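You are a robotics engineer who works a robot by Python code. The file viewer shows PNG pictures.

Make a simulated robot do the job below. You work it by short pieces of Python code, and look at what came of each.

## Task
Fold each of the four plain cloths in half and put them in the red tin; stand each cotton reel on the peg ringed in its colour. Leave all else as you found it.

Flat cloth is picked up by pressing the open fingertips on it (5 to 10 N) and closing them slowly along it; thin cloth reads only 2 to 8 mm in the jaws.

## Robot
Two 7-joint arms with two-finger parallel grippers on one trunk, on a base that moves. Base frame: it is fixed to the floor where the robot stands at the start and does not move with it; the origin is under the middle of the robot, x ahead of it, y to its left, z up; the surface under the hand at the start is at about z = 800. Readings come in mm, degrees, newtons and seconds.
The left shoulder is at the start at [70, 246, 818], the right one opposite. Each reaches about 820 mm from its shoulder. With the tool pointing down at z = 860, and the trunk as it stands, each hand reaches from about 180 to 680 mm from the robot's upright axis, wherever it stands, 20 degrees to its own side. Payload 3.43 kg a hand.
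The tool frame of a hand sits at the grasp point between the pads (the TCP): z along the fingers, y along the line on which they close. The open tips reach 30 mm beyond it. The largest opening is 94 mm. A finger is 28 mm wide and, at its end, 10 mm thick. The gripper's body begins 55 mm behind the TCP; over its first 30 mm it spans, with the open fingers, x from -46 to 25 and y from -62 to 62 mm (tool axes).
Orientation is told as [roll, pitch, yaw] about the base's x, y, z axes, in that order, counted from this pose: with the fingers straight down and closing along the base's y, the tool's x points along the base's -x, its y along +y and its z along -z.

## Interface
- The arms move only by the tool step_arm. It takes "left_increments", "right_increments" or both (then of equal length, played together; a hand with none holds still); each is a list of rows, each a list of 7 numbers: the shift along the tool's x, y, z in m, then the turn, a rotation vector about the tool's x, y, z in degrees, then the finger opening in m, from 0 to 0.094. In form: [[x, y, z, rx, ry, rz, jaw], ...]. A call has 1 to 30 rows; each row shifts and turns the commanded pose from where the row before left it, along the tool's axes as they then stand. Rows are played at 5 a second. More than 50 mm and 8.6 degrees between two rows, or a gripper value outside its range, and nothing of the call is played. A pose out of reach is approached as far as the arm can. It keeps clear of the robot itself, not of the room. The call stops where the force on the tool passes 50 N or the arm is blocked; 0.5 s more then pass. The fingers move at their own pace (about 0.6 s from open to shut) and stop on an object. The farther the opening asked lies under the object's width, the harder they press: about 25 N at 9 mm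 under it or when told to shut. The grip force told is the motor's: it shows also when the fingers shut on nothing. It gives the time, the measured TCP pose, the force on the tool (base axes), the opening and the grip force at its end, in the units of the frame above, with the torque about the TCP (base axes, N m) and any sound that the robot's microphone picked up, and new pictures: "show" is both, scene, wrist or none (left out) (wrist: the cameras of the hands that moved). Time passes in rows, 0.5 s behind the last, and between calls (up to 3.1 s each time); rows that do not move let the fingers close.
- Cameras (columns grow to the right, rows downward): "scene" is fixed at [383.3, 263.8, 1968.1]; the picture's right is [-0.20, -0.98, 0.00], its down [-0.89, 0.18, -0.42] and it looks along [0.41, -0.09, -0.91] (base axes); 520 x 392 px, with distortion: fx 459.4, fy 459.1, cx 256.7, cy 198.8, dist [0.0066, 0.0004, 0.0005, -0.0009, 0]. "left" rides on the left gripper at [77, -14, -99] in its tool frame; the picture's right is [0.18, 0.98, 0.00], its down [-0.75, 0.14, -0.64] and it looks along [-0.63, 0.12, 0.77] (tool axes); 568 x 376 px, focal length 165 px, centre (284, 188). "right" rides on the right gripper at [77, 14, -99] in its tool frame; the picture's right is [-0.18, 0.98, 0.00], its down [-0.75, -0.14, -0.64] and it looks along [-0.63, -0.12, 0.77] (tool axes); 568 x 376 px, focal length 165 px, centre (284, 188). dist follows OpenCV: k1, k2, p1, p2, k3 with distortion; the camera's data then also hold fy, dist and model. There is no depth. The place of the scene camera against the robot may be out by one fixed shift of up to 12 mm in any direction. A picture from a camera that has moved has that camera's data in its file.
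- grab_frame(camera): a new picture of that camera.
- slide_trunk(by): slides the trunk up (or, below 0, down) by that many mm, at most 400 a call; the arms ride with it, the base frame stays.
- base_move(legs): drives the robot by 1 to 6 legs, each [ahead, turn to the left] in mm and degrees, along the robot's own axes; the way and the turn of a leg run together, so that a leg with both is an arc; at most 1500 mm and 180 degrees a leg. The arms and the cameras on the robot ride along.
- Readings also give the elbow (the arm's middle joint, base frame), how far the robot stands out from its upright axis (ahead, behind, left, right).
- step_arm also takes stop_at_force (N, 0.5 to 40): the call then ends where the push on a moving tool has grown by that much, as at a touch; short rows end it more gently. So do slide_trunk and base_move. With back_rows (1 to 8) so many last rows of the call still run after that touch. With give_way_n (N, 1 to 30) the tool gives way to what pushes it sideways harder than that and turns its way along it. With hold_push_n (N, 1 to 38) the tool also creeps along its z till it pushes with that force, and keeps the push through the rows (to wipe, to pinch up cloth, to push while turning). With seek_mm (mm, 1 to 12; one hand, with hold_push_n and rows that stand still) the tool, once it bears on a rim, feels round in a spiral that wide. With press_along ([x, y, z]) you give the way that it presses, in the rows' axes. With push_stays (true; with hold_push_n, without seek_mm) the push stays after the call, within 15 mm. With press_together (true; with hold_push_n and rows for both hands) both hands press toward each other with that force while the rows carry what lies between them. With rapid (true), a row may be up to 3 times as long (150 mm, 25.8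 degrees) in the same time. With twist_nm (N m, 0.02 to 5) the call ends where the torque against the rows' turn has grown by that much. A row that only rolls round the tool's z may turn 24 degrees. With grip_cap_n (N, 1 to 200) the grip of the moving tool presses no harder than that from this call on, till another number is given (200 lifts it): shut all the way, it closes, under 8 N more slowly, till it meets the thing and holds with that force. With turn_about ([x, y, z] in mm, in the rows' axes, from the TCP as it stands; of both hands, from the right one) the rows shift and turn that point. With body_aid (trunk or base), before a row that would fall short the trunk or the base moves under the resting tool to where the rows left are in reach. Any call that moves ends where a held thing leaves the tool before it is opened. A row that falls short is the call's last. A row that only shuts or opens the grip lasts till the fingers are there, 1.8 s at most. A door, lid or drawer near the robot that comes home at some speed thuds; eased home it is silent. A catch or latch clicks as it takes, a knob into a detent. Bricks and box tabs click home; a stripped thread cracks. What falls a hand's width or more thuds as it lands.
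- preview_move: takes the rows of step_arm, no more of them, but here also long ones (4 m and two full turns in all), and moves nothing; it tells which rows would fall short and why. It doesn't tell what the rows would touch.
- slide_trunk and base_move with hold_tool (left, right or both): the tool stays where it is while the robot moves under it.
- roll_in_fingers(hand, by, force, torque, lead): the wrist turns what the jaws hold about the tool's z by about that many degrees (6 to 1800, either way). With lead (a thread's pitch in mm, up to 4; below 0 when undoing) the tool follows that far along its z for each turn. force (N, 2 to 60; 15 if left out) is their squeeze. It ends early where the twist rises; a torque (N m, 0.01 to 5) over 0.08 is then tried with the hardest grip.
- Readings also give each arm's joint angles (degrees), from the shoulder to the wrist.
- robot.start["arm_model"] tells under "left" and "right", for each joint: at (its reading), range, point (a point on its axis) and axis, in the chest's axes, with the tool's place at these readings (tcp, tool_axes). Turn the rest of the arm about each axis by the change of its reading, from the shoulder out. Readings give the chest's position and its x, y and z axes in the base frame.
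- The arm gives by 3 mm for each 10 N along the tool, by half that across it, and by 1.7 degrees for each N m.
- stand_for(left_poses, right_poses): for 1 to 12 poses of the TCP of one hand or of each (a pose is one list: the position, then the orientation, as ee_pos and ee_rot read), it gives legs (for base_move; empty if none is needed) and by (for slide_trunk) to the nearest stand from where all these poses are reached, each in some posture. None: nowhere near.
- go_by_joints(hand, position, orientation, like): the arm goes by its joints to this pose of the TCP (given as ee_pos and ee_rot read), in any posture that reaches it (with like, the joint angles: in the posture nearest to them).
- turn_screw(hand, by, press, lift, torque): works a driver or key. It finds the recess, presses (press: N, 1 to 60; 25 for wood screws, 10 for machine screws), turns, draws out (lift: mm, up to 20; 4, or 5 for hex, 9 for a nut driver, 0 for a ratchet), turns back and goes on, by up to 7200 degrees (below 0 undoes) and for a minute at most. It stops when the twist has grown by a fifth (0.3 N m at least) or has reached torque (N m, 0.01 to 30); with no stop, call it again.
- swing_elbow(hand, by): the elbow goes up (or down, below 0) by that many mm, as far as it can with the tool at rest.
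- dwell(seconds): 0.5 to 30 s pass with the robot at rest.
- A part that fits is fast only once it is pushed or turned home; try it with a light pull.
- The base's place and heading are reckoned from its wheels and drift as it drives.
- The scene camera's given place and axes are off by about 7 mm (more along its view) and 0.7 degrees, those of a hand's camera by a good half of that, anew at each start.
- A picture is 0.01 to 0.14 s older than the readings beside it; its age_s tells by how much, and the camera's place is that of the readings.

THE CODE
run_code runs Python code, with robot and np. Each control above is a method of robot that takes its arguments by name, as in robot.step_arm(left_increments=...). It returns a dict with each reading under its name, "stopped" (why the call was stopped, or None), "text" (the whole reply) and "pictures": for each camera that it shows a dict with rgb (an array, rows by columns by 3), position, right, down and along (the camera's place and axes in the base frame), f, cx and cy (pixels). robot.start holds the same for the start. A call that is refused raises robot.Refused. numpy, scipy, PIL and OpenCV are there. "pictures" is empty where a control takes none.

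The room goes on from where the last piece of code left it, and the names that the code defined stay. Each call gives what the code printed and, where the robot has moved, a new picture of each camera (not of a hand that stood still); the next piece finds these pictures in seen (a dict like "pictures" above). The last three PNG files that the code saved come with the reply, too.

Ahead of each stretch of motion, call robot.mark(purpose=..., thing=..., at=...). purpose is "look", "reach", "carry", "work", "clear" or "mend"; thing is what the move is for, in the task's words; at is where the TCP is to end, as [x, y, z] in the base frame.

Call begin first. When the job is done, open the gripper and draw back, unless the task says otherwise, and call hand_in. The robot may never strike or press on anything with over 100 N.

Request:
begin()

```text
The code runs in /workdir/runs/start0.
clock: 0.0
left_ee_pos: [464.8, 30.0, 1030.5]
left_ee_rot: [0.1, -0.1, 0.0]
left_contact_force: [0.0, 0.0, 0.0]
left_wrist_torque: [0.0, 0.0, 0.0]
left_width: 94.0
left_finger_force: 0.1
left_joint angles: [155.1, -8.5, 35.9, 42.0, 51.3, -147.9, 92.6]
left_elbow: [212.0, 186.0, 1065.0]
right_ee_pos: [422.5, -344.9, 965.1]
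right_ee_rot: [0.1, 0.0, 0.0]
right_contact_force: [0.0, 0.0, 0.0]
right_wrist_torque: [0.0, 0.0, 0.0]
right_width: 94.0
right_finger_force: 0.1
right_joint angles: [166.1, 49.5, 43.7, 85.9, 71.4, 147.2, 145.7]
right_elbow: [140.0, -453.0, 1010.0]
trunk travel left (down, up): [-398.0, 442.0]
robot x, y, heading: [-0.9, -0.1, 0.1]
stands out: [520.0, 270.0, 310.0, 530.0]
chest position: [0.1, -0.1, 817.4]
chest axes: [[1.0, 0.0, -0.0001], [0.0, 1.0, 0.0002], [0.0001, -0.0002, 1.0]]
at 0 s; pictures: scene, right, left
```

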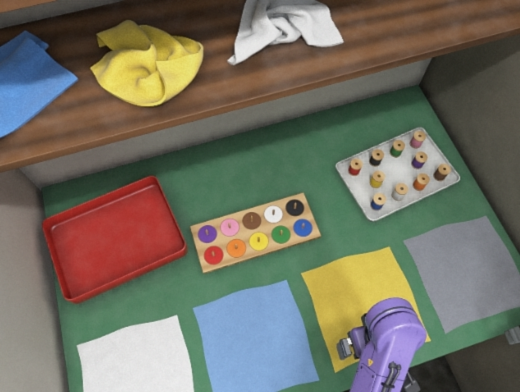

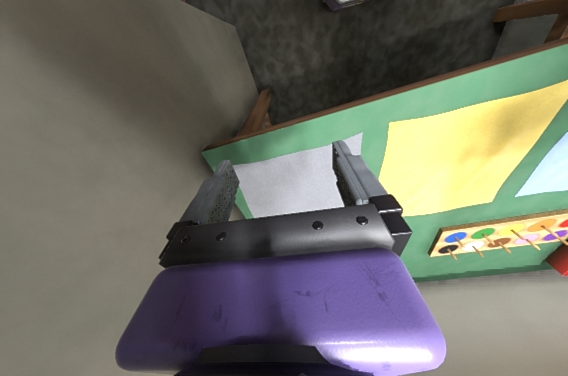

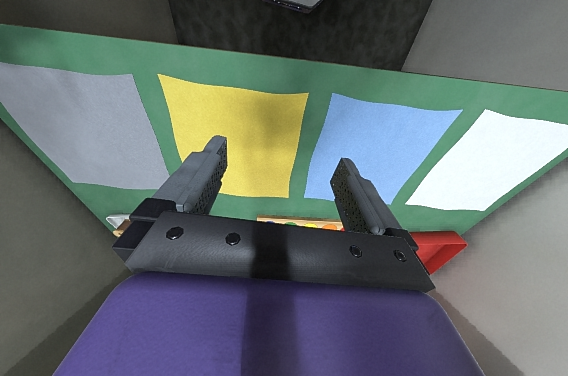

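```python
import numpy as np, cv2, json
from PIL import Image
S=robot.start
for k,v in S.items():
    if k=='pictures':
        for c,p in v.items():
            print(c,{kk:(vv if kk!='rgb' else vv.shape) for kk,vv in p.items()})
    else: print(k,v)
print([m for m in dir(robot) if not m.startswith('_')])
im=S['pictures']['scene']['rgb']
Image.fromarray(im).resize((1560,1176),Image.LANCZOS).save('s.png')
```

```text
stopped None
text clock: 0.0
left_ee_pos: [464.8, 30.0, 1030.5]
left_ee_rot: [0.1, -0.1, 0.0]
left_contact_force: [0.0, 0.0, 0.0]
left_wrist_torque: [0.0, 0.0, 0.0]
left_width: 94.0
left_finger_force: 0.1
left_joint angles: [155.1, -8.5, 35.9, 42.0, 51.3, -147.9, 92.6]
left_elbow: [212.0, 186.0, 1065.0]
right_ee_pos: [422.5, -344.9, 965.1]
right_ee_rot: [0.1, 0.0, 0.0]
right_contact_force: [0.0, 0.0, 0.0]
right_wrist_torque: [0.0, 0.0, 0.0]
right_width: 94.0
right_finger_force: 0.1
right_joint angles: [166.1, 49.5, 43.7, 85.9, 71.4, 147.2, 145.7]
right_elbow: [140.0, -453.0, 1010.0]
trunk travel left (down, up): [-398.0, 442.0]
robot x, y, heading: [-0.9, -0.1, 0.1]
stands out: [520.0, 270.0, 310.0, 530.0]
chest position: [0.1, -0.1, 817.4]
chest axes: [[1.0, 0.0, -0.0001], [0.0, 1.0, 0.0002], [0.0001, -0.0002, 1.0]]
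clock 0.0
left_ee_pos [464.8, 30.0, 1030.5]
left_ee_rot [0.1, -0.1, 0.0]
left_contact_force [0.0, 0.0, 0.0]
left_wrist_torque [0.0, 0.0, 0.0]
left_width 94.0
left_finger_force 0.1
left_joint angles [155.1, -8.5, 35.9, 42.0, 51.3, -147.9, 92.6]
left_elbow [212.0, 186.0, 1065.0]
right_ee_pos [422.5, -344.9, 965.1]
right_ee_rot [0.1, 0.0, 0.0]
right_contact_force [0.0, 0.0, 0.0]
right_wrist_torque [0.0, 0.0, 0.0]
right_width 94.0
right_finger_force 0.1
right_joint angles [166.1, 49.5, 43.7, 85.9, 71.4, 147.2, 145.7]
right_elbow [140.0, -453.0, 1010.0]
trunk travel left (down, up) [-398.0, 442.0]
robot x, y, heading [-0.9, -0.1, 0.1]
stands out [520.0, 270.0, 310.0, 530.0]
chest position [0.1, -0.1, 817.4]
chest axes [[1.0, 0.0, -0.0001], [0.0, 1.0, 0.0002], [0.0001, -0.0002, 1.0]]
scene {'position': array([ 383.3,  263.8, 1968.1]), 'right': array([-0.2032, -0.9791,  0.    ]), 'down': array([-0.8872,  0.1841, -0.4231]), 'along': array([ 0.4142, -0.086 , -0.9061]), 'f': 459.4, 'cx': 256.7, 'cy': 198.8, 'fy': 459.1, 'dist': array([ 0.0066,  0.0004,  0.0005, -0.0009,  0.    ]), 'model': 'radial', 'age_s': 0.111, 'rgb': (392, 520, 3)}
right {'position': array([ 345.2, -331.2, 1063.1]), 'right': array([0.1829, 0.9832, 0.0014]), 'down': array([ 0.7541, -0.1413,  0.6414]), 'along': array([ 0.6308, -0.1163, -0.7672]), 'f': 164.9, 'cx': 284.0, 'cy': 188.0, 'age_s': 0.027, 'rgb': (376, 568, 3)}
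left {'position': array([ 387.4,   15.2, 1130.4]), 'right': array([-1.849e-01,  9.828e-01,  8.000e-04]), 'down': array([0.7536, 0.1413, 0.642 ]), 'along': array([ 0.6308,  0.1193, -0.7668]), 'f': 164.9, 'cx': 284.0, 'cy': 188.0, 'age_s': 0.038, 'rgb': (376, 568, 3)}
arm_model {'left': {'at': [155.05, -8.48, 35.85, 42.0, 51.34, -147.87, 92.65], 'range': [[-66.0, 170.0], [-23.0, 147.0], [-147.0, 147.0], [2.0, 144.0], [-164.0, 164.0], [-164.0, 164.0], [-172.0, 172.0]], 'point': [[69.9, 177.2, 0.0], [69.9, 246.4, 0.0], [106.1, 233.6, 77.9], [211.4, 186.6, 247.3], [287.5, 143.2, 315.6], [464.3, 30.2, 403.2], [464.3, 30.2, 348.2]], 'axis': [[0.0, -1.0, 0.0002], [-0.9067, 0.0001, 0.4217], [-0.4171, 0.1473, -0.8968], [0.5814, 0.8017, -0.1388], [-0.7774, 0.4971, -0.3854], [-0.8656, 0.0395, 0.4991], [-0.0012, -0.0007, 1.0]], 'slides': [False, False, False, False, False, False, False], 'tcp': [464.5, 30.3, 213.2], 'tool_axes': [[-1.0, -0.0002, -0.0012], [-0.0002, 1.0, 0.0007], [0.0012, 0.0007, -1.0]]}, 'right': {'at': [166.11, 49.54, 43.75, 85.94, 71.38, 147.19, 145.67], 'range': [[-66.0, 170.0], [-23.0, 147.0], [-147.0, 147.0], [2.0, 144.0], [-164.0, 164.0], [-164.0, 164.0], [-172.0, 172.0]], 'point': [[69.9, -176.9, 0.1], [69.9, -246.1, 0.1], [83.4, -312.2, 54.8], [139.5, -453.1, 192.5], [231.9, -434.4, 251.3], [422.2, -344.9, 338.0], [422.2, -344.8, 283.0]], 'axis': [[0.0, -1.0, 0.0002], [0.9708, 0.0, -0.24], [0.1557, -0.7608, 0.6301], [-0.5394, 0.4688, 0.6994], [0.8365, 0.3937, 0.3812], [0.4882, 0.7161, -0.4988], [0.0007, 0.0014, -1.0]], 'slides': [False, False, False, False, False, False, False], 'tcp': [422.3, -344.6, 148.0], 'tool_axes': [[-1.0, -0.0008, -0.0007], [-0.0008, 1.0, 0.0014], [0.0007, 0.0014, -1.0]]}}
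['Refused', 'start']
at 0 s; pictures: s.png
```

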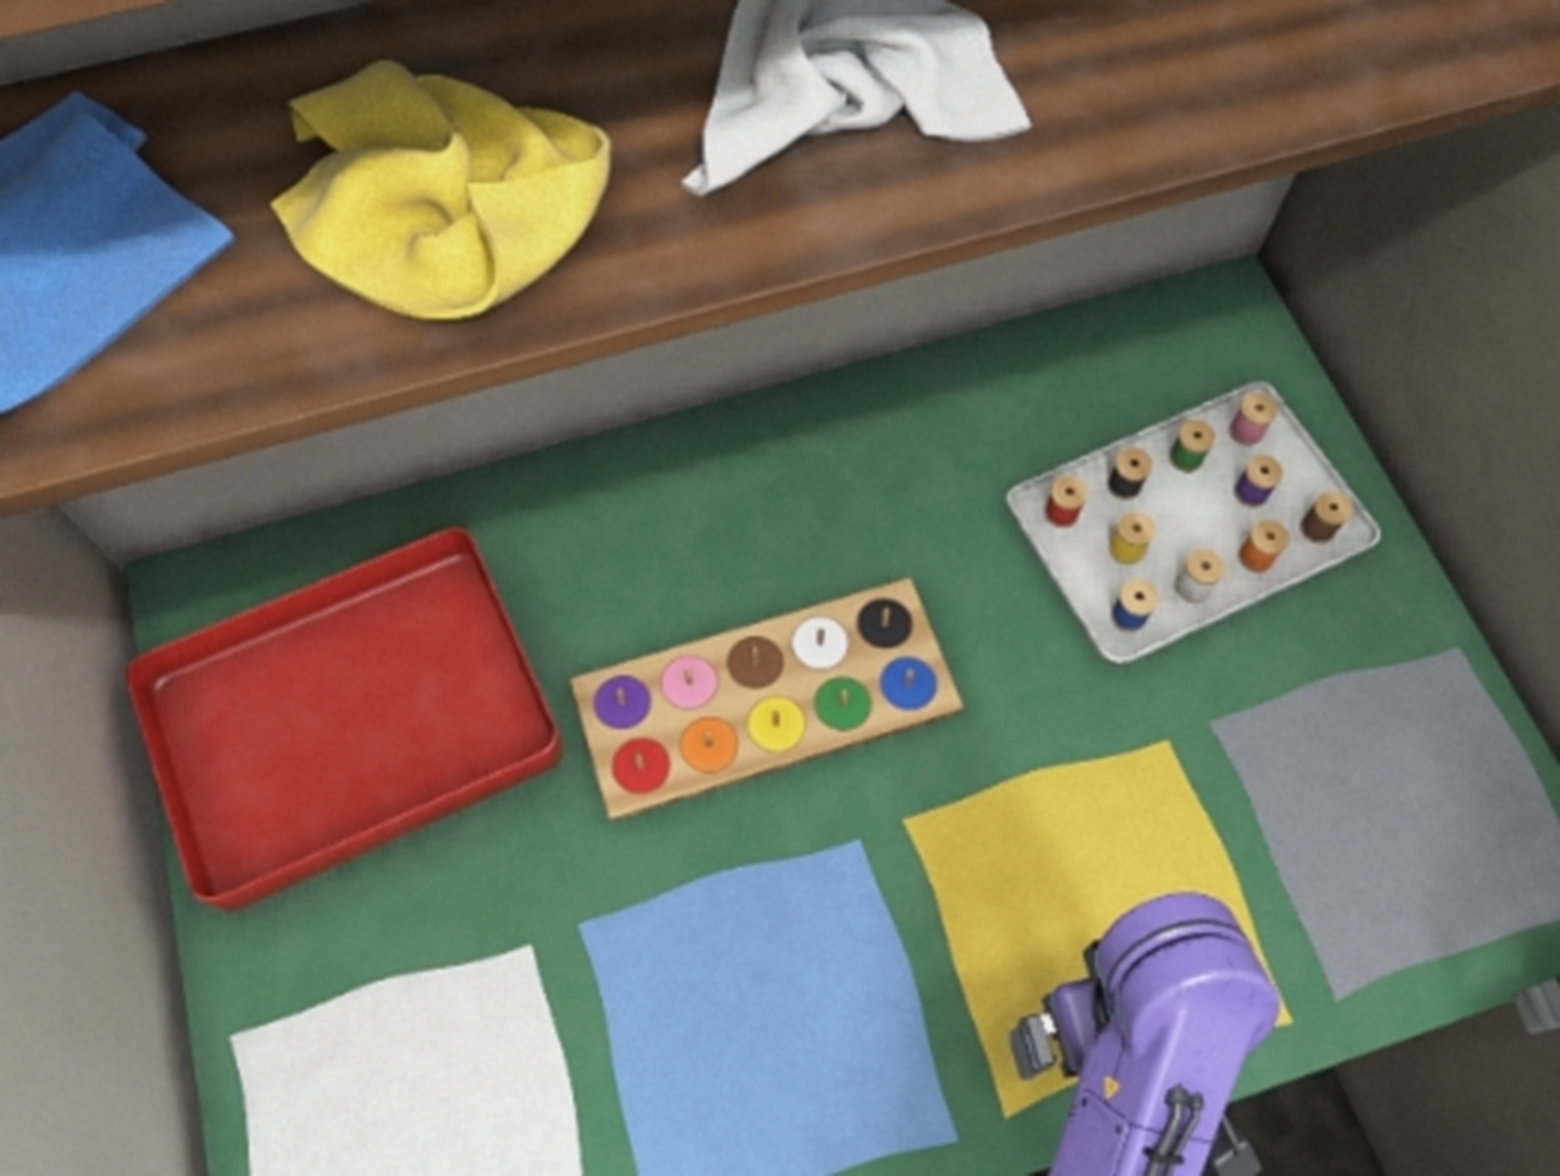

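```python
from scipy.spatial.transform import Rotation as Rot
def proj(p,P):
    P=np.asarray(P,float); d=P-np.asarray(p['position'])
    x=d@p['right']; y=d@p['down']; z=d@p['along']
    x=x/z;y=y/z
    if 'dist' in p:
        k1,k2,p1,p2,k3=p['dist']; r2=x*x+y*y; k=1+k1*r2+k2*r2**2+k3*r2**3
        x,y=x*k+2*p1*x*y+p2*(r2+2*x*x), y*k+p1*(r2+2*y*y)+2*p2*x*y
    return np.stack([p['cx']+p['f']*x,p['cy']+p.get('fy',p['f'])*y],-1)
def ray(p,uv):
    uv=np.asarray(uv,float)
    x=(uv[...,0]-p['cx'])/p['f']; y=(uv[...,1]-p['cy'])/p.get('fy',p['f'])
    if 'dist' in p:
        k1,k2,p1,p2,k3=p['dist']; x0,y0=x,y
        for i in range(5):
            r2=x*x+y*y; k=1+k1*r2+k2*r2**2+k3*r2**3
            x,y=(x0-2*p1*x*y-p2*(r2+2*x*x))/k,(y0-p1*(r2+2*y*y)-2*p2*x*y)/k
    return x[...,None]*p['right']+y[...,None]*p['down']+np.asarray(p['along'])
def onz(p,uv,z):
    r=ray(p,uv); t=(z-p['position'][2])/r[...,2]
    return p['position']+t[...,None]*r
def rect(p,z,x0,x1,y0,y1,s=1.0,grid=50,fn=None):
    xs=np.arange(x1,x0,-1/s); ys=np.arange(y1,y0,-1/s)
    X,Y=np.meshgrid(xs,ys,indexing='ij')
    P=np.stack([X,Y,np.full_like(X,z)],-1)
    uv=proj(p,P).astype(np.float32)
    zz=(P-p['position'])@p['along']; uv[zz<=0]=-100
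    o=cv2.remap(np.ascontiguousarray(p['rgb']),uv[...,0],uv[...,1],cv2.INTER_CUBIC)
    if grid:
        ov=o.copy()
        for x in np.arange(np.ceil(x0/grid)*grid,x1,grid):
            r=int((x1-x)*s); cv2.line(ov,(0,r),(o.shape[1],r),(255,255,255),1)
        for y in np.arange(np.ceil(y0/grid)*grid,y1,grid):
            c=int((y1-y)*s); cv2.line(ov,(c,0),(c,o.shape[0]),(255,255,255),1)
        o=cv2.addWeighted(o,0.75,ov,0.25,0)
        for x in np.arange(np.ceil(x0/grid)*grid,x1,grid):
            r=int((x1-x)*s); cv2.putText(o,str(int(x)),(2,r-2),0,0.4,(0,255,255),1)
        for y in np.arange(np.ceil(y0/grid)*grid,y1,grid):
            c=int((y1-y)*s); cv2.putText(o,str(int(y)),(c+2,12),0,0.4,(0,255,255),1)
    if fn: Image.fromarray(o).save(fn)
    return o
P0=S['pictures']
rect(P0['scene'],800,300,1100,-550,750,1.2,fn='a.png')
rect(P0['left'],800,300,1100,-550,750,1.2,fn='b.png')
rect(P0['right'],800,300,1100,-550,750,1.2,fn='c.png')
```

```text
at 0 s; pictures: a.png, b.png, c.png
```

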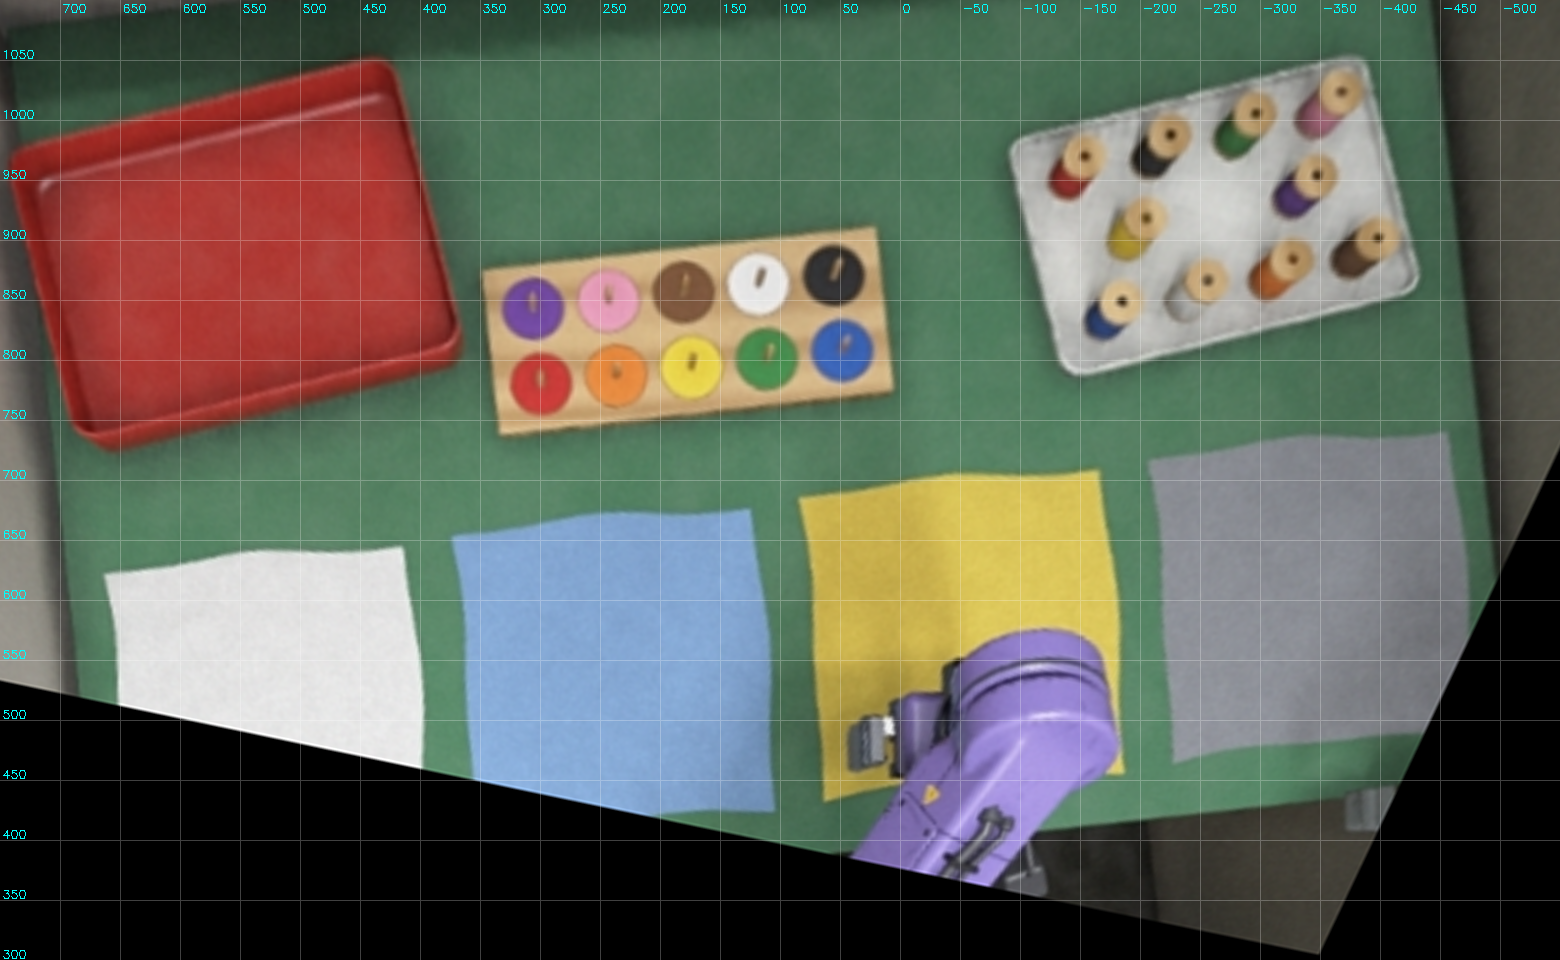

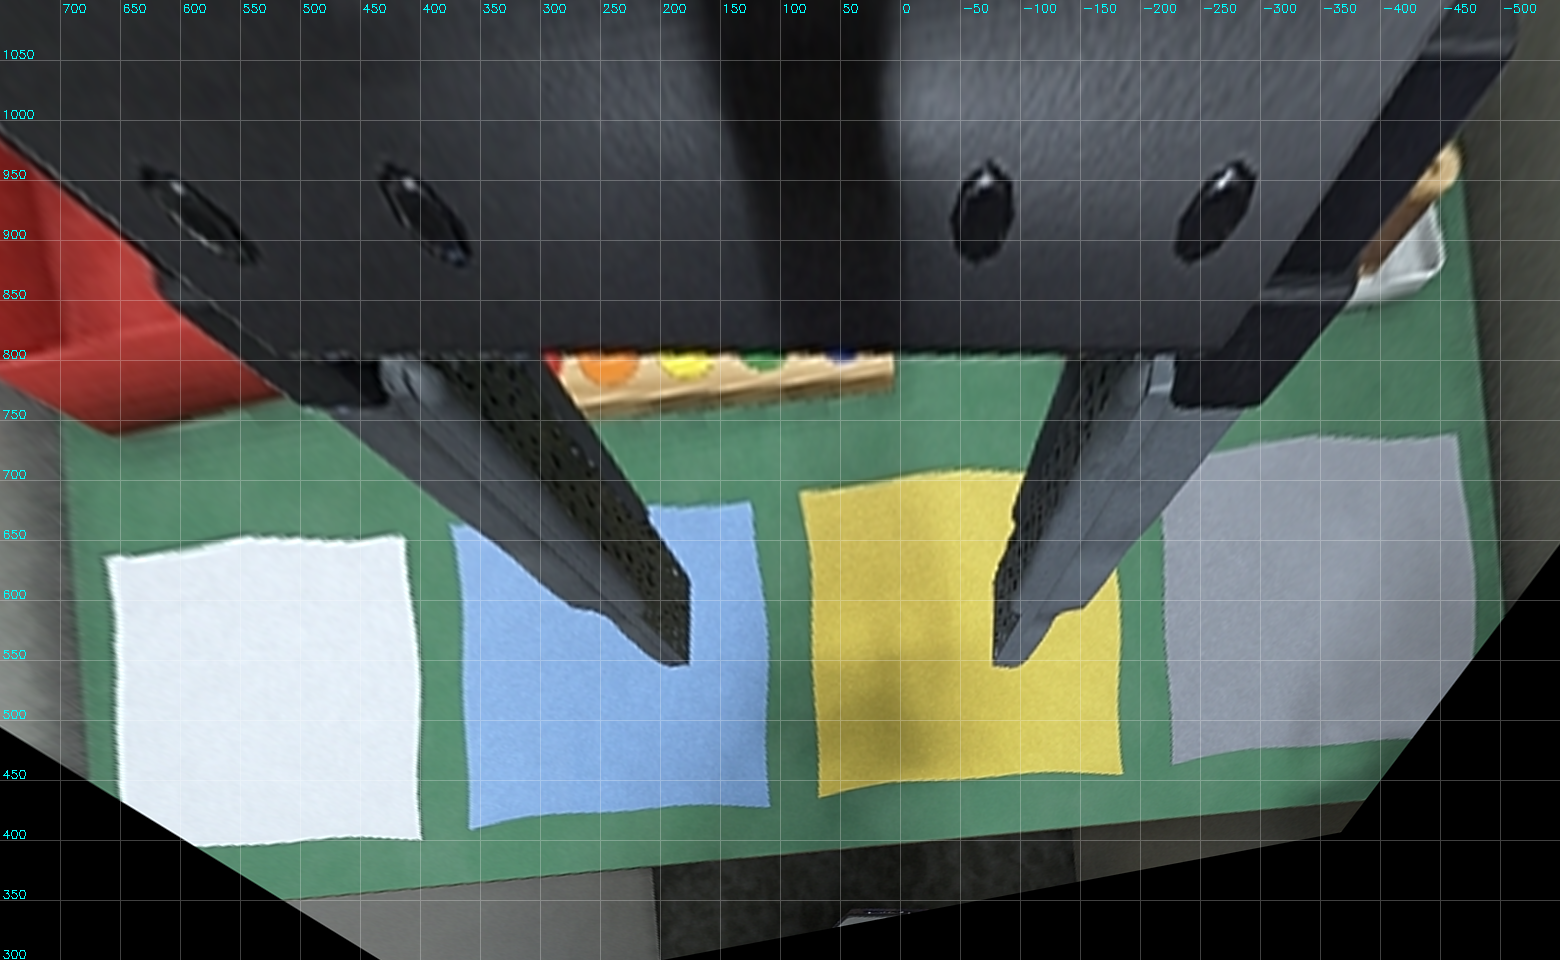

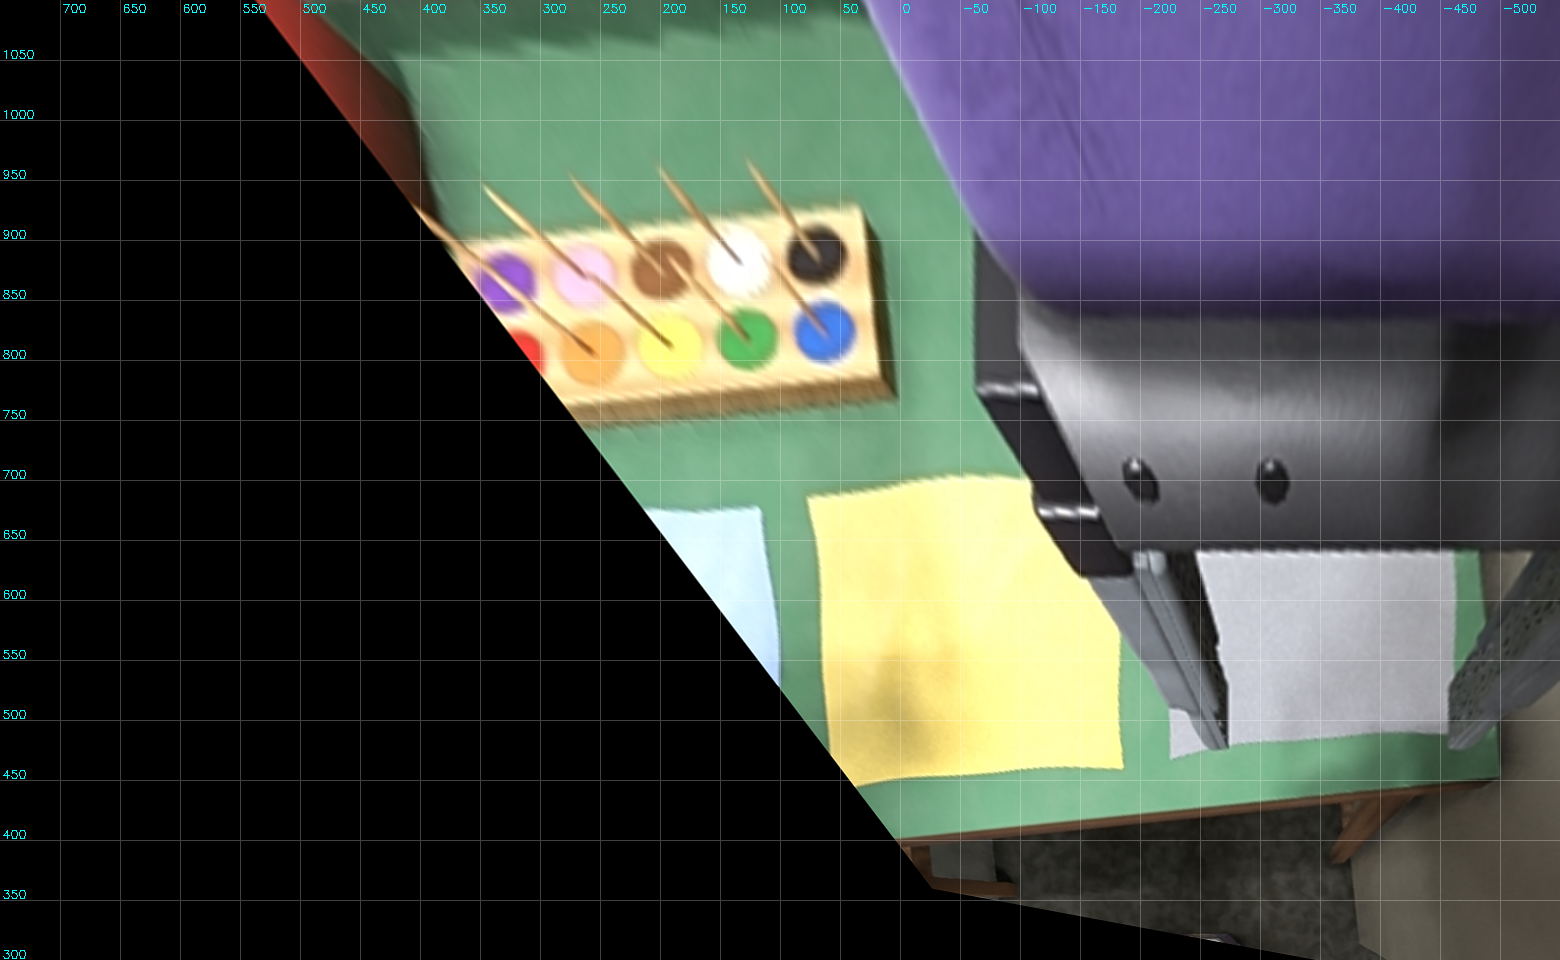

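```python
sc=P0['scene']
def U(u,v,k=3): return np.array([(u+0.5)/k-0.5,(v+0.5)/k-0.5])
bl=onz(sc,U(127,565),800); br=onz(sc,U(1257,255),800)
print('back corners',bl,br,np.linalg.norm(bl-br))
t=(br-bl)/np.linalg.norm(br-bl); n=np.array([-t[1],t[0],0]); print('n',n,np.degrees(np.arctan2(n[1],n[0])))
def onplane(p,uv,P,n):
    r=ray(p,uv); s=((P-p['position'])@n)/(r@n); return p['position']+s*r
for uv in [U(0,85),U(150,42),U(290,0)]:
    print('shelf back',onplane(sc,uv,bl,n))
zs=onplane(sc,U(150,42),bl,n)[2]
for uv in [U(0,490),U(780,275),U(1560,68)]:
    q=onz(sc,uv,zs);print('shelf front',q,(bl-q)@n)
qf=onz(sc,U(780,275),zs)
for uv in [U(0,517),U(780,305),U(1560,100)]:
    print('lower edge',onplane(sc,uv,qf,n))
R=P0['right'];L=P0['left']
for uv in [(237,25),(250,62),(262,92)]: print('R wall floor',onz(R,uv,0))
for uv in [(167,0),(178,43),(432,0),(402,70)]: print('L wall floor',onz(L,uv,0))
for uv in [(200,152),(400,97),(566,42)]: print('R table edge',onz(R,uv,800))
for uv in [(0,24),(284,58),(566,95)]: print('L table edge',onz(L,uv,800))
Image.fromarray(R['rgb']).resize((568*3,376*3),Image.LANCZOS).save('r.png')
Image.fromarray(L['rgb']).resize((568*3,376*3),Image.LANCZOS).save('l.png')
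```

```text
back corners [1073.9353444   740.89716059  800.        ] [1204.5786292  -431.88596273  800.        ] 1180.0372545862022
n [0.99385263 0.11071115 0.        ] 6.356312023749478
shelf back [1091.07558759  587.02941322 1348.97908988]
shelf back [1101.15435592  496.55243673 1355.51608756]
shelf back [1110.75945757  410.32756018 1362.91917571]
shelf front [ 801.86484121  576.36742364 1355.51608756] 288.61326069012597
shelf front [ 854.32036416  160.97811323 1355.51608756] 282.468430911311
shelf front [ 909.35625402 -326.43685814 1355.51608756] 281.73314067004196
lower edge [ 806.32995927  591.78737388 1324.40853831]
lower edge [ 854.33823298  160.81770503 1328.59262577]
lower edge [ 910.55720028 -343.85925678 1325.33122229]
R wall floor [ 218.72894756 -526.02532135    0.        ]
R wall floor [ 359.47061476 -509.61534004    0.        ]
R wall floor [ 501.18407918 -485.16063629    0.        ]
L wall floor [ 314.13290152 -542.05343197    0.        ]
L wall floor [ 461.24150472 -525.20486815    0.        ]
L wall floor [ 89.84830062 649.27528794   0.        ]
L wall floor [349.79168836 680.60622126   0.        ]
R table edge [ 453.28682176 -501.09444377  800.        ]
R table edge [ 425.83542143 -177.75282224  800.        ]
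R table edge [399.67082016   2.47968049 800.        ]
L table edge [ 434.31925871 -387.35242673  800.        ]
L table edge [396.92440828  17.25187524 800.        ]
L table edge [355.04397378 519.31686779 800.        ]
at 0 s; pictures: r.png, l.png
```

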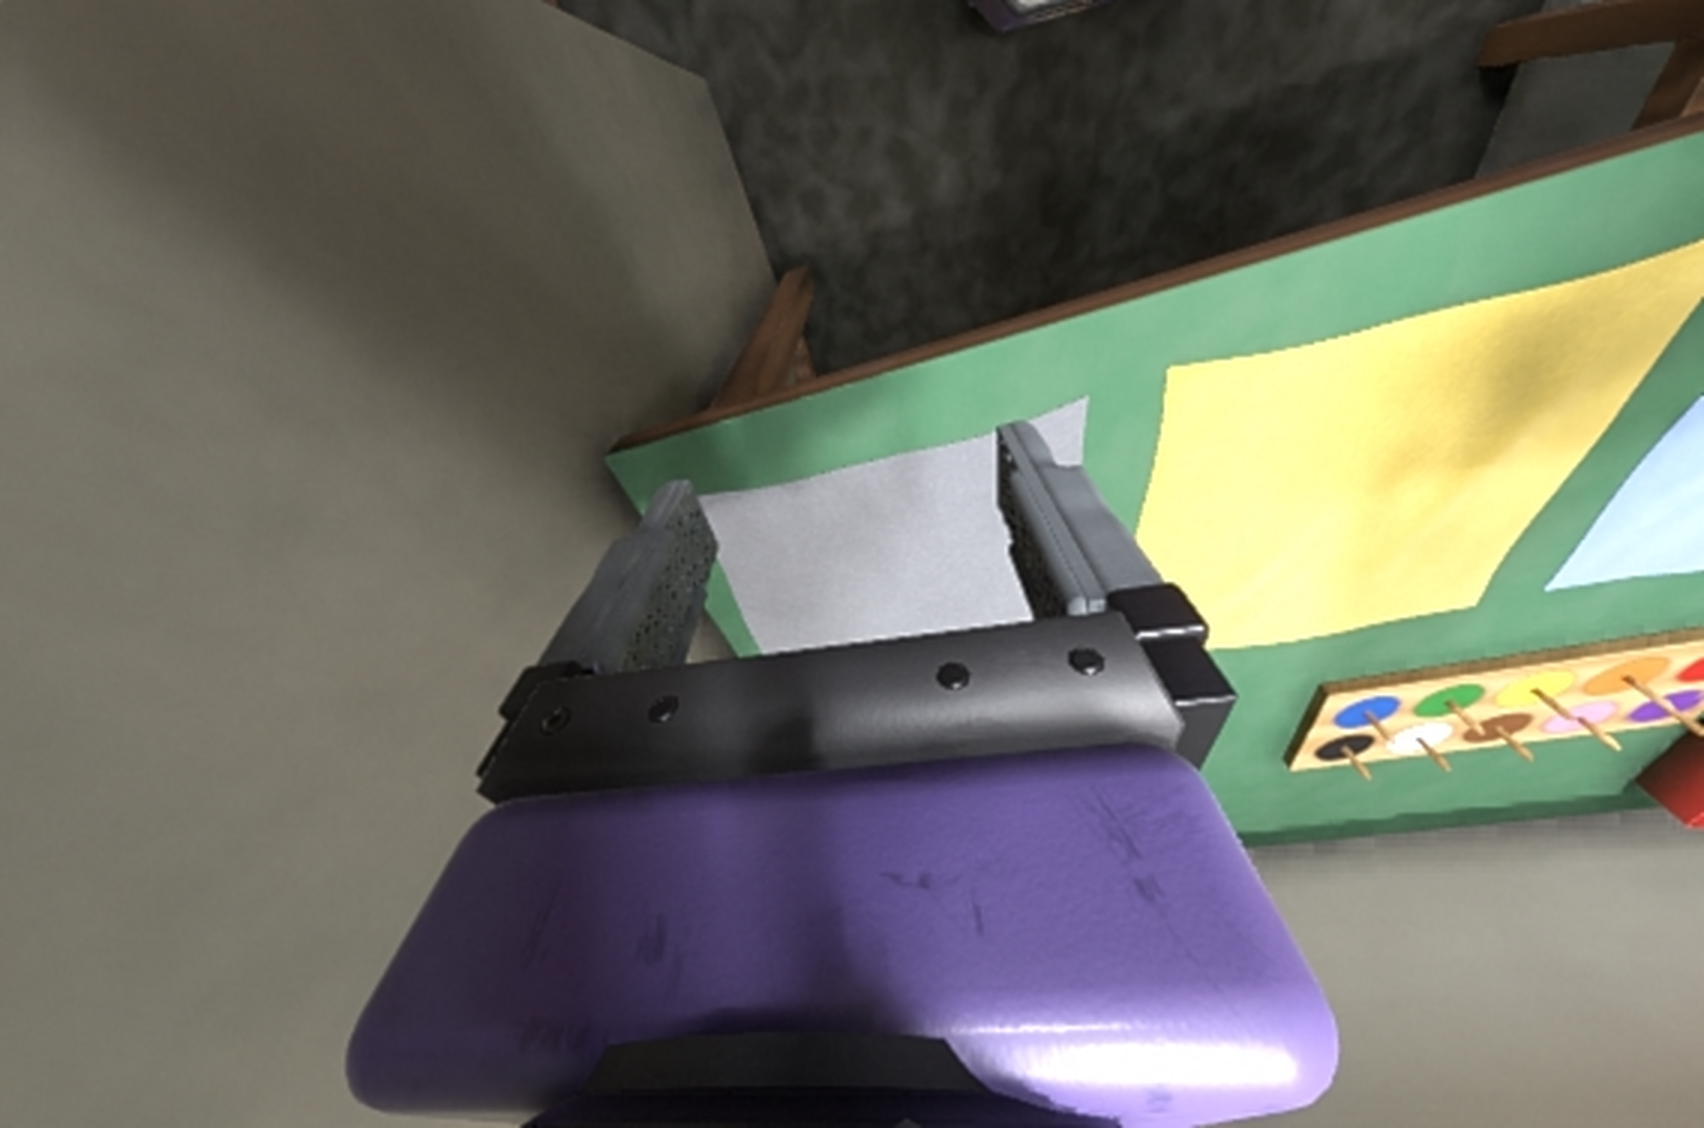

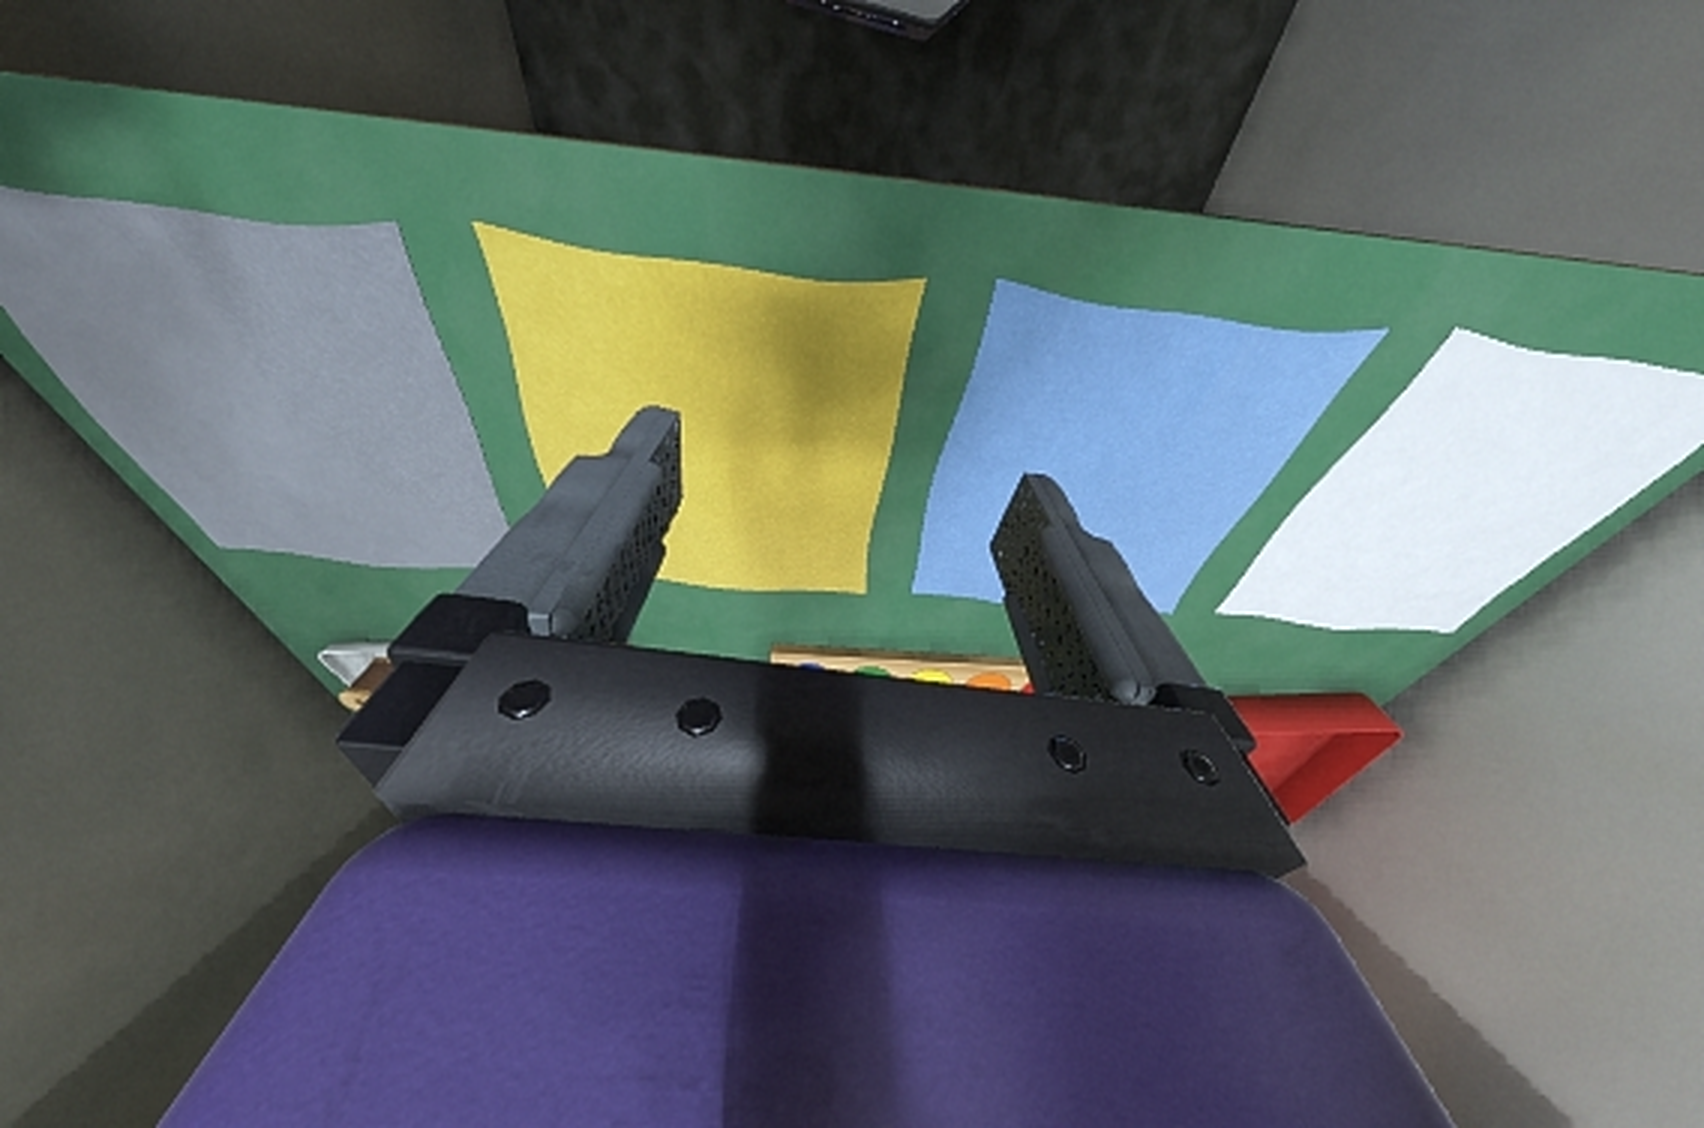

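```python
def sf(l=None,r=None):
    kw={}
    if l: kw['left_poses']=l
    if r: kw['right_poses']=r
    try:
        o=robot.stand_for(**kw); print({k:v for k,v in o.items() if k not in('pictures',)}); return o
    except robot.Refused as e: print('ref',e)
sf(r=[[1000,-340,850,0,0,0]])
sf(r=[[1000,-340,850,0,0,0],[835,305,860,0,0,0]])
sf(l=[[850,640,850,0,0,0]],r=[[900,450,850,0,0,0]])
sf(l=[[1100,100,850,0,0,0]])
sf(l=[[1000,100,850,0,0,0]])
sf(l=[[900,100,850,0,0,0]])
o=robot.preview_move(left_increments=[[0,0.05,0,0,0,0,0.09]])
print(o)
```

```text
{'stopped': None, 'text': 'legs: [[0.0, -11.3], [382.4, 0.0], [0.0, 26.3]]\nby: 200.0', 'legs': [[0.0, -11.3], [382.4, 0.0], [0.0, 26.3]], 'by': 200.0}
{'stopped': None, 'text': 'legs: [[0.0, 11.3], [382.4, 0.0], [0.0, 18.7]]\nby: 200.0', 'legs': [[0.0, 11.3], [382.4, 0.0], [0.0, 18.7]], 'by': 200.0}
{'stopped': None, 'text': 'legs: [[0.0, 38.7], [480.2, 0.0], [0.0, -23.7]]\nby: 200.0', 'legs': [[0.0, 38.7], [480.2, 0.0], [0.0, -23.7]], 'by': 200.0}
{'stopped': None, 'text': 'legs: [[0.0, -21.8], [403.9, 0.0], [0.0, -8.2]]\nby: 200.0', 'legs': [[0.0, -21.8], [403.9, 0.0], [0.0, -8.2]], 'by': 200.0}
{'stopped': None, 'text': 'legs: [[0.0, -11.3], [382.4, 0.0], [0.0, -3.7]]\nby: 200.0', 'legs': [[0.0, -11.3], [382.4, 0.0], [0.0, -3.7]], 'by': 200.0}
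{'stopped': None, 'text': 'legs: [[375.0, 0.0]]\nby: 200.0', 'legs': [[375.0, 0.0]], 'by': 200.0}
{'stopped': None, 'text': 'every row is in reach', 'every row is in reach': '', 'pictures': {}}
at 0 s; pictures: scene
```

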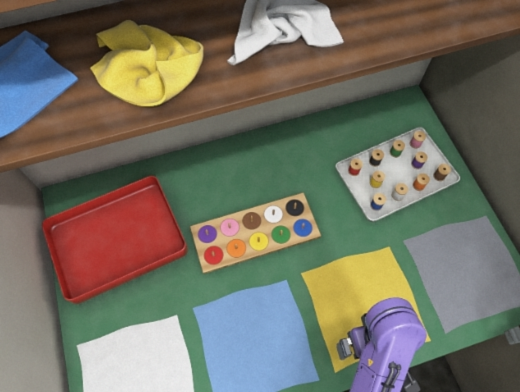

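```python
def sf2(l=None,r=None):
    kw={}
    if l: kw['left_poses']=l
    if r: kw['right_poses']=r
    try:
        o=robot.stand_for(**kw)
    except robot.Refused as e: print('ref',e); return
    if o.get('legs') is None: print(l,r,o['text']); return
    x=y=h=0
    for a,t in o['legs']:
        x+=a*np.cos(np.radians(h)); y+=a*np.sin(np.radians(h)); h+=t
    print(l,r,'->',round(x),round(y),round(h),'by',o['by'])
for X in (700,750,800,850,1150,1200,1300,1500):
    sf2(l=[[X,100,850,0,0,0]])
for X in (800,900,1000,1100,1200):
    sf2(l=[[X,200,850,0,0,0]],r=[[X,0,850,0,0,0]])
```

```text
[[700, 100, 850, 0, 0, 0]] None -> 150 -75 0 by 100.0
[[750, 100, 850, 0, 0, 0]] None -> 225 0 0 by 100.0
[[800, 100, 850, 0, 0, 0]] None -> 300 0 0 by 200.0
[[850, 100, 850, 0, 0, 0]] None -> 300 0 0 by 200.0
[[1150, 100, 850, 0, 0, 0]] None legs: None
by: None
[[1200, 100, 850, 0, 0, 0]] None legs: None
by: None
[[1300, 100, 850, 0, 0, 0]] None legs: None
by: None
[[1500, 100, 850, 0, 0, 0]] None legs: None
by: None
[[800, 200, 850, 0, 0, 0]] [[800, 0, 850, 0, 0, 0]] -> 300 0 0 by 200.0
[[900, 200, 850, 0, 0, 0]] [[900, 0, 850, 0, 0, 0]] -> 375 75 0 by 200.0
[[1000, 200, 850, 0, 0, 0]] [[1000, 0, 850, 0, 0, 0]] -> 375 75 0 by 200.0
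[[1100, 200, 850, 0, 0, 0]] [[1100, 0, 850, 0, 0, 0]] legs: None
by: None
[[1200, 200, 850, 0, 0, 0]] [[1200, 0, 850, 0, 0, 0]] legs: None
by: None
at 0 s; pictures: scene
```

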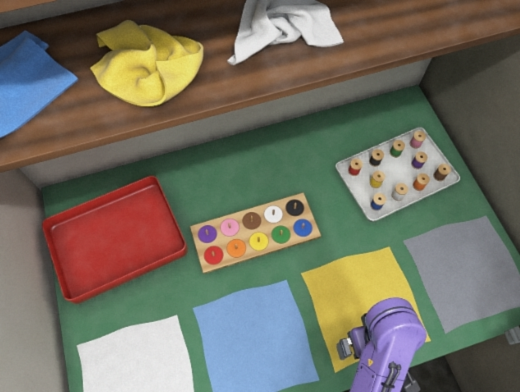

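```python
for p in ([-900,100],[-1100,100],[-1300,0],[-1500,0],[300,900],[300,1000],[300,1150],[400,-900],[400,-1100],[600,-800]):
    sf2(l=[[p[0],p[1],850,0,0,0]])
sf2(l=[[850,640,850,0,0,0]],r=[[900,450,850,0,0,0]])
sf2(l=[[900,100,650,0,0,0]])
sf2(l=[[900,100,450,0,0,0]])
```

```text
[[-900, 100, 850, 0, 0, 0]] None -> -525 -150 0 by 0.0
[[-1100, 100, 850, 0, 0, 0]] None -> -750 -150 0 by 0.0
[[-1300, 0, 850, 0, 0, 0]] None -> -900 -151 0 by 100.0
[[-1500, 0, 850, 0, 0, 0]] None -> -1125 -225 0 by 0.0
[[300, 900, 850, 0, 0, 0]] None -> 150 225 0 by 0.0
[[300, 1000, 850, 0, 0, 0]] None -> 75 300 0 by 100.0
[[300, 1150, 850, 0, 0, 0]] None -> -149 1050 0 by 0.0
[[400, -900, 850, 0, 0, 0]] None -> 0 -1125 0 by 0.0
[[400, -1100, 850, 0, 0, 0]] None -> 0 -1125 0 by 0.0
[[600, -800, 850, 0, 0, 0]] None -> 376 -1050 0 by 0.0
[[850, 640, 850, 0, 0, 0]] [[900, 450, 850, 0, 0, 0]] -> 375 300 15 by 200.0
[[900, 100, 650, 0, 0, 0]] None -> 375 -75 0 by 200.0
[[900, 100, 450, 0, 0, 0]] None -> 300 0 -15 by -200.0
at 0 s; pictures: scene
```

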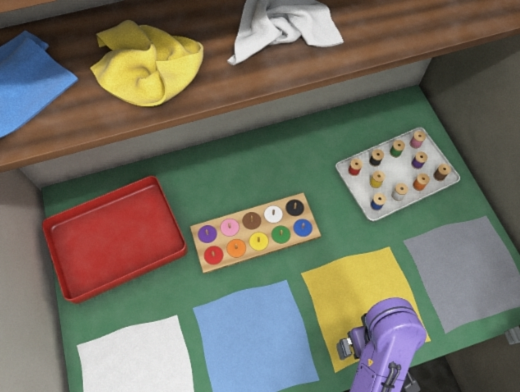

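```python
def tri(obs):
    A=np.zeros((3,3));b=np.zeros(3)
    for p,uv in obs:
        r=ray(p,uv); r/=np.linalg.norm(r); M=np.eye(3)-np.outer(r,r); A+=M;b+=M@p['position']
    X=np.linalg.solve(A,b); return X,[np.round(proj(p,X)-uv,1) for p,uv in obs]
TH=np.radians(5.7); RT=Rot.from_euler('z',TH).as_matrix()
def toT(P): return np.asarray(P,float)@RT
def frT(P): return np.asarray(P,float)@RT.T
np.set_printoptions(precision=1,suppress=True,linewidth=160)
for z in (100,200,300,400):
    print(z,'R',[onz(R,U(*q),z)[:2] for q in [(970,3),(1005,29),(1108,2)]],'L',[onz(L,U(*q),z)[:2] for q in [(790,2),(928,39),(965,3)]])
print('tin rim corner',tri([(sc,U(215,905)),(L,U(1400,735))]))
def crop(p,box,k,fn=None):
    x0,y0,x1,y1=box
    im=cv2.resize(p['rgb'][y0:y1,x0:x1],None,fx=k,fy=k,interpolation=cv2.INTER_CUBIC)
    for x in range((x0//10+1)*10,x1,10):
        c=int((x-x0+0.5)*k); cv2.line(im,(c,0),(c,8),(0,255,255),1); 
        if x%20==0: cv2.putText(im,str(x),(c-10,20),0,0.4,(0,255,255),1)
    for y in range((y0//10+1)*10,y1,10):
        c=int((y-y0+0.5)*k); cv2.line(im,(0,c),(8,c),(0,255,255),1)
        if y%20==0: cv2.putText(im,str(y),(10,c+4),0,0.4,(0,255,255),1)
    if fn: Image.fromarray(im).save(fn)
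    return im
# average several still scene frames for a cleaner picture
fr=[robot.grab_frame(camera='scene')['pictures']['scene']['rgb'].astype(float) for i in range(6)]
sc0=dict(sc); sc0['rgb']=np.mean(fr,0).round().astype(np.uint8)
crop(sc0,(30,165,200,312),8,'a.png'); crop(sc0,(325,118,470,228),10,'b.png'); crop(sc0,(182,185,328,280),10,'c.png')
```

```text
100 R [array([ 227.6, -153. ]), array([ 259.5, -107.9]), array([259.5,  23.6])] L [array([247.5, -99.5]), array([246.3,  99.1]), array([203.4, 140.1])]
200 R [array([ 239.8, -171.5]), array([ 268.4, -131.1]), array([268.4, -13.2])] L [array([261.1, -88.3]), array([260.,  91.]), array([221.2, 127.9])]
300 R [array([ 252., -190.]), array([ 277.3, -154.3]), array([277.3, -50.1])] L [array([274.7, -77.2]), array([273.7,  82.8]), array([239.1, 115.8])]
400 R [array([ 264.2, -208.5]), array([ 286.2, -177.5]), array([286.2, -86.9])] L [array([288.2, -66.1]), array([287.4,  74.7]), array([256.9, 103.7])]
tin rim corner (array([723.2, 648.2, 855.9]), [array([ 1.4, -3.6]), array([ 3.1, -1.6])])
at 0 s; pictures: a.png, b.png, c.png
```

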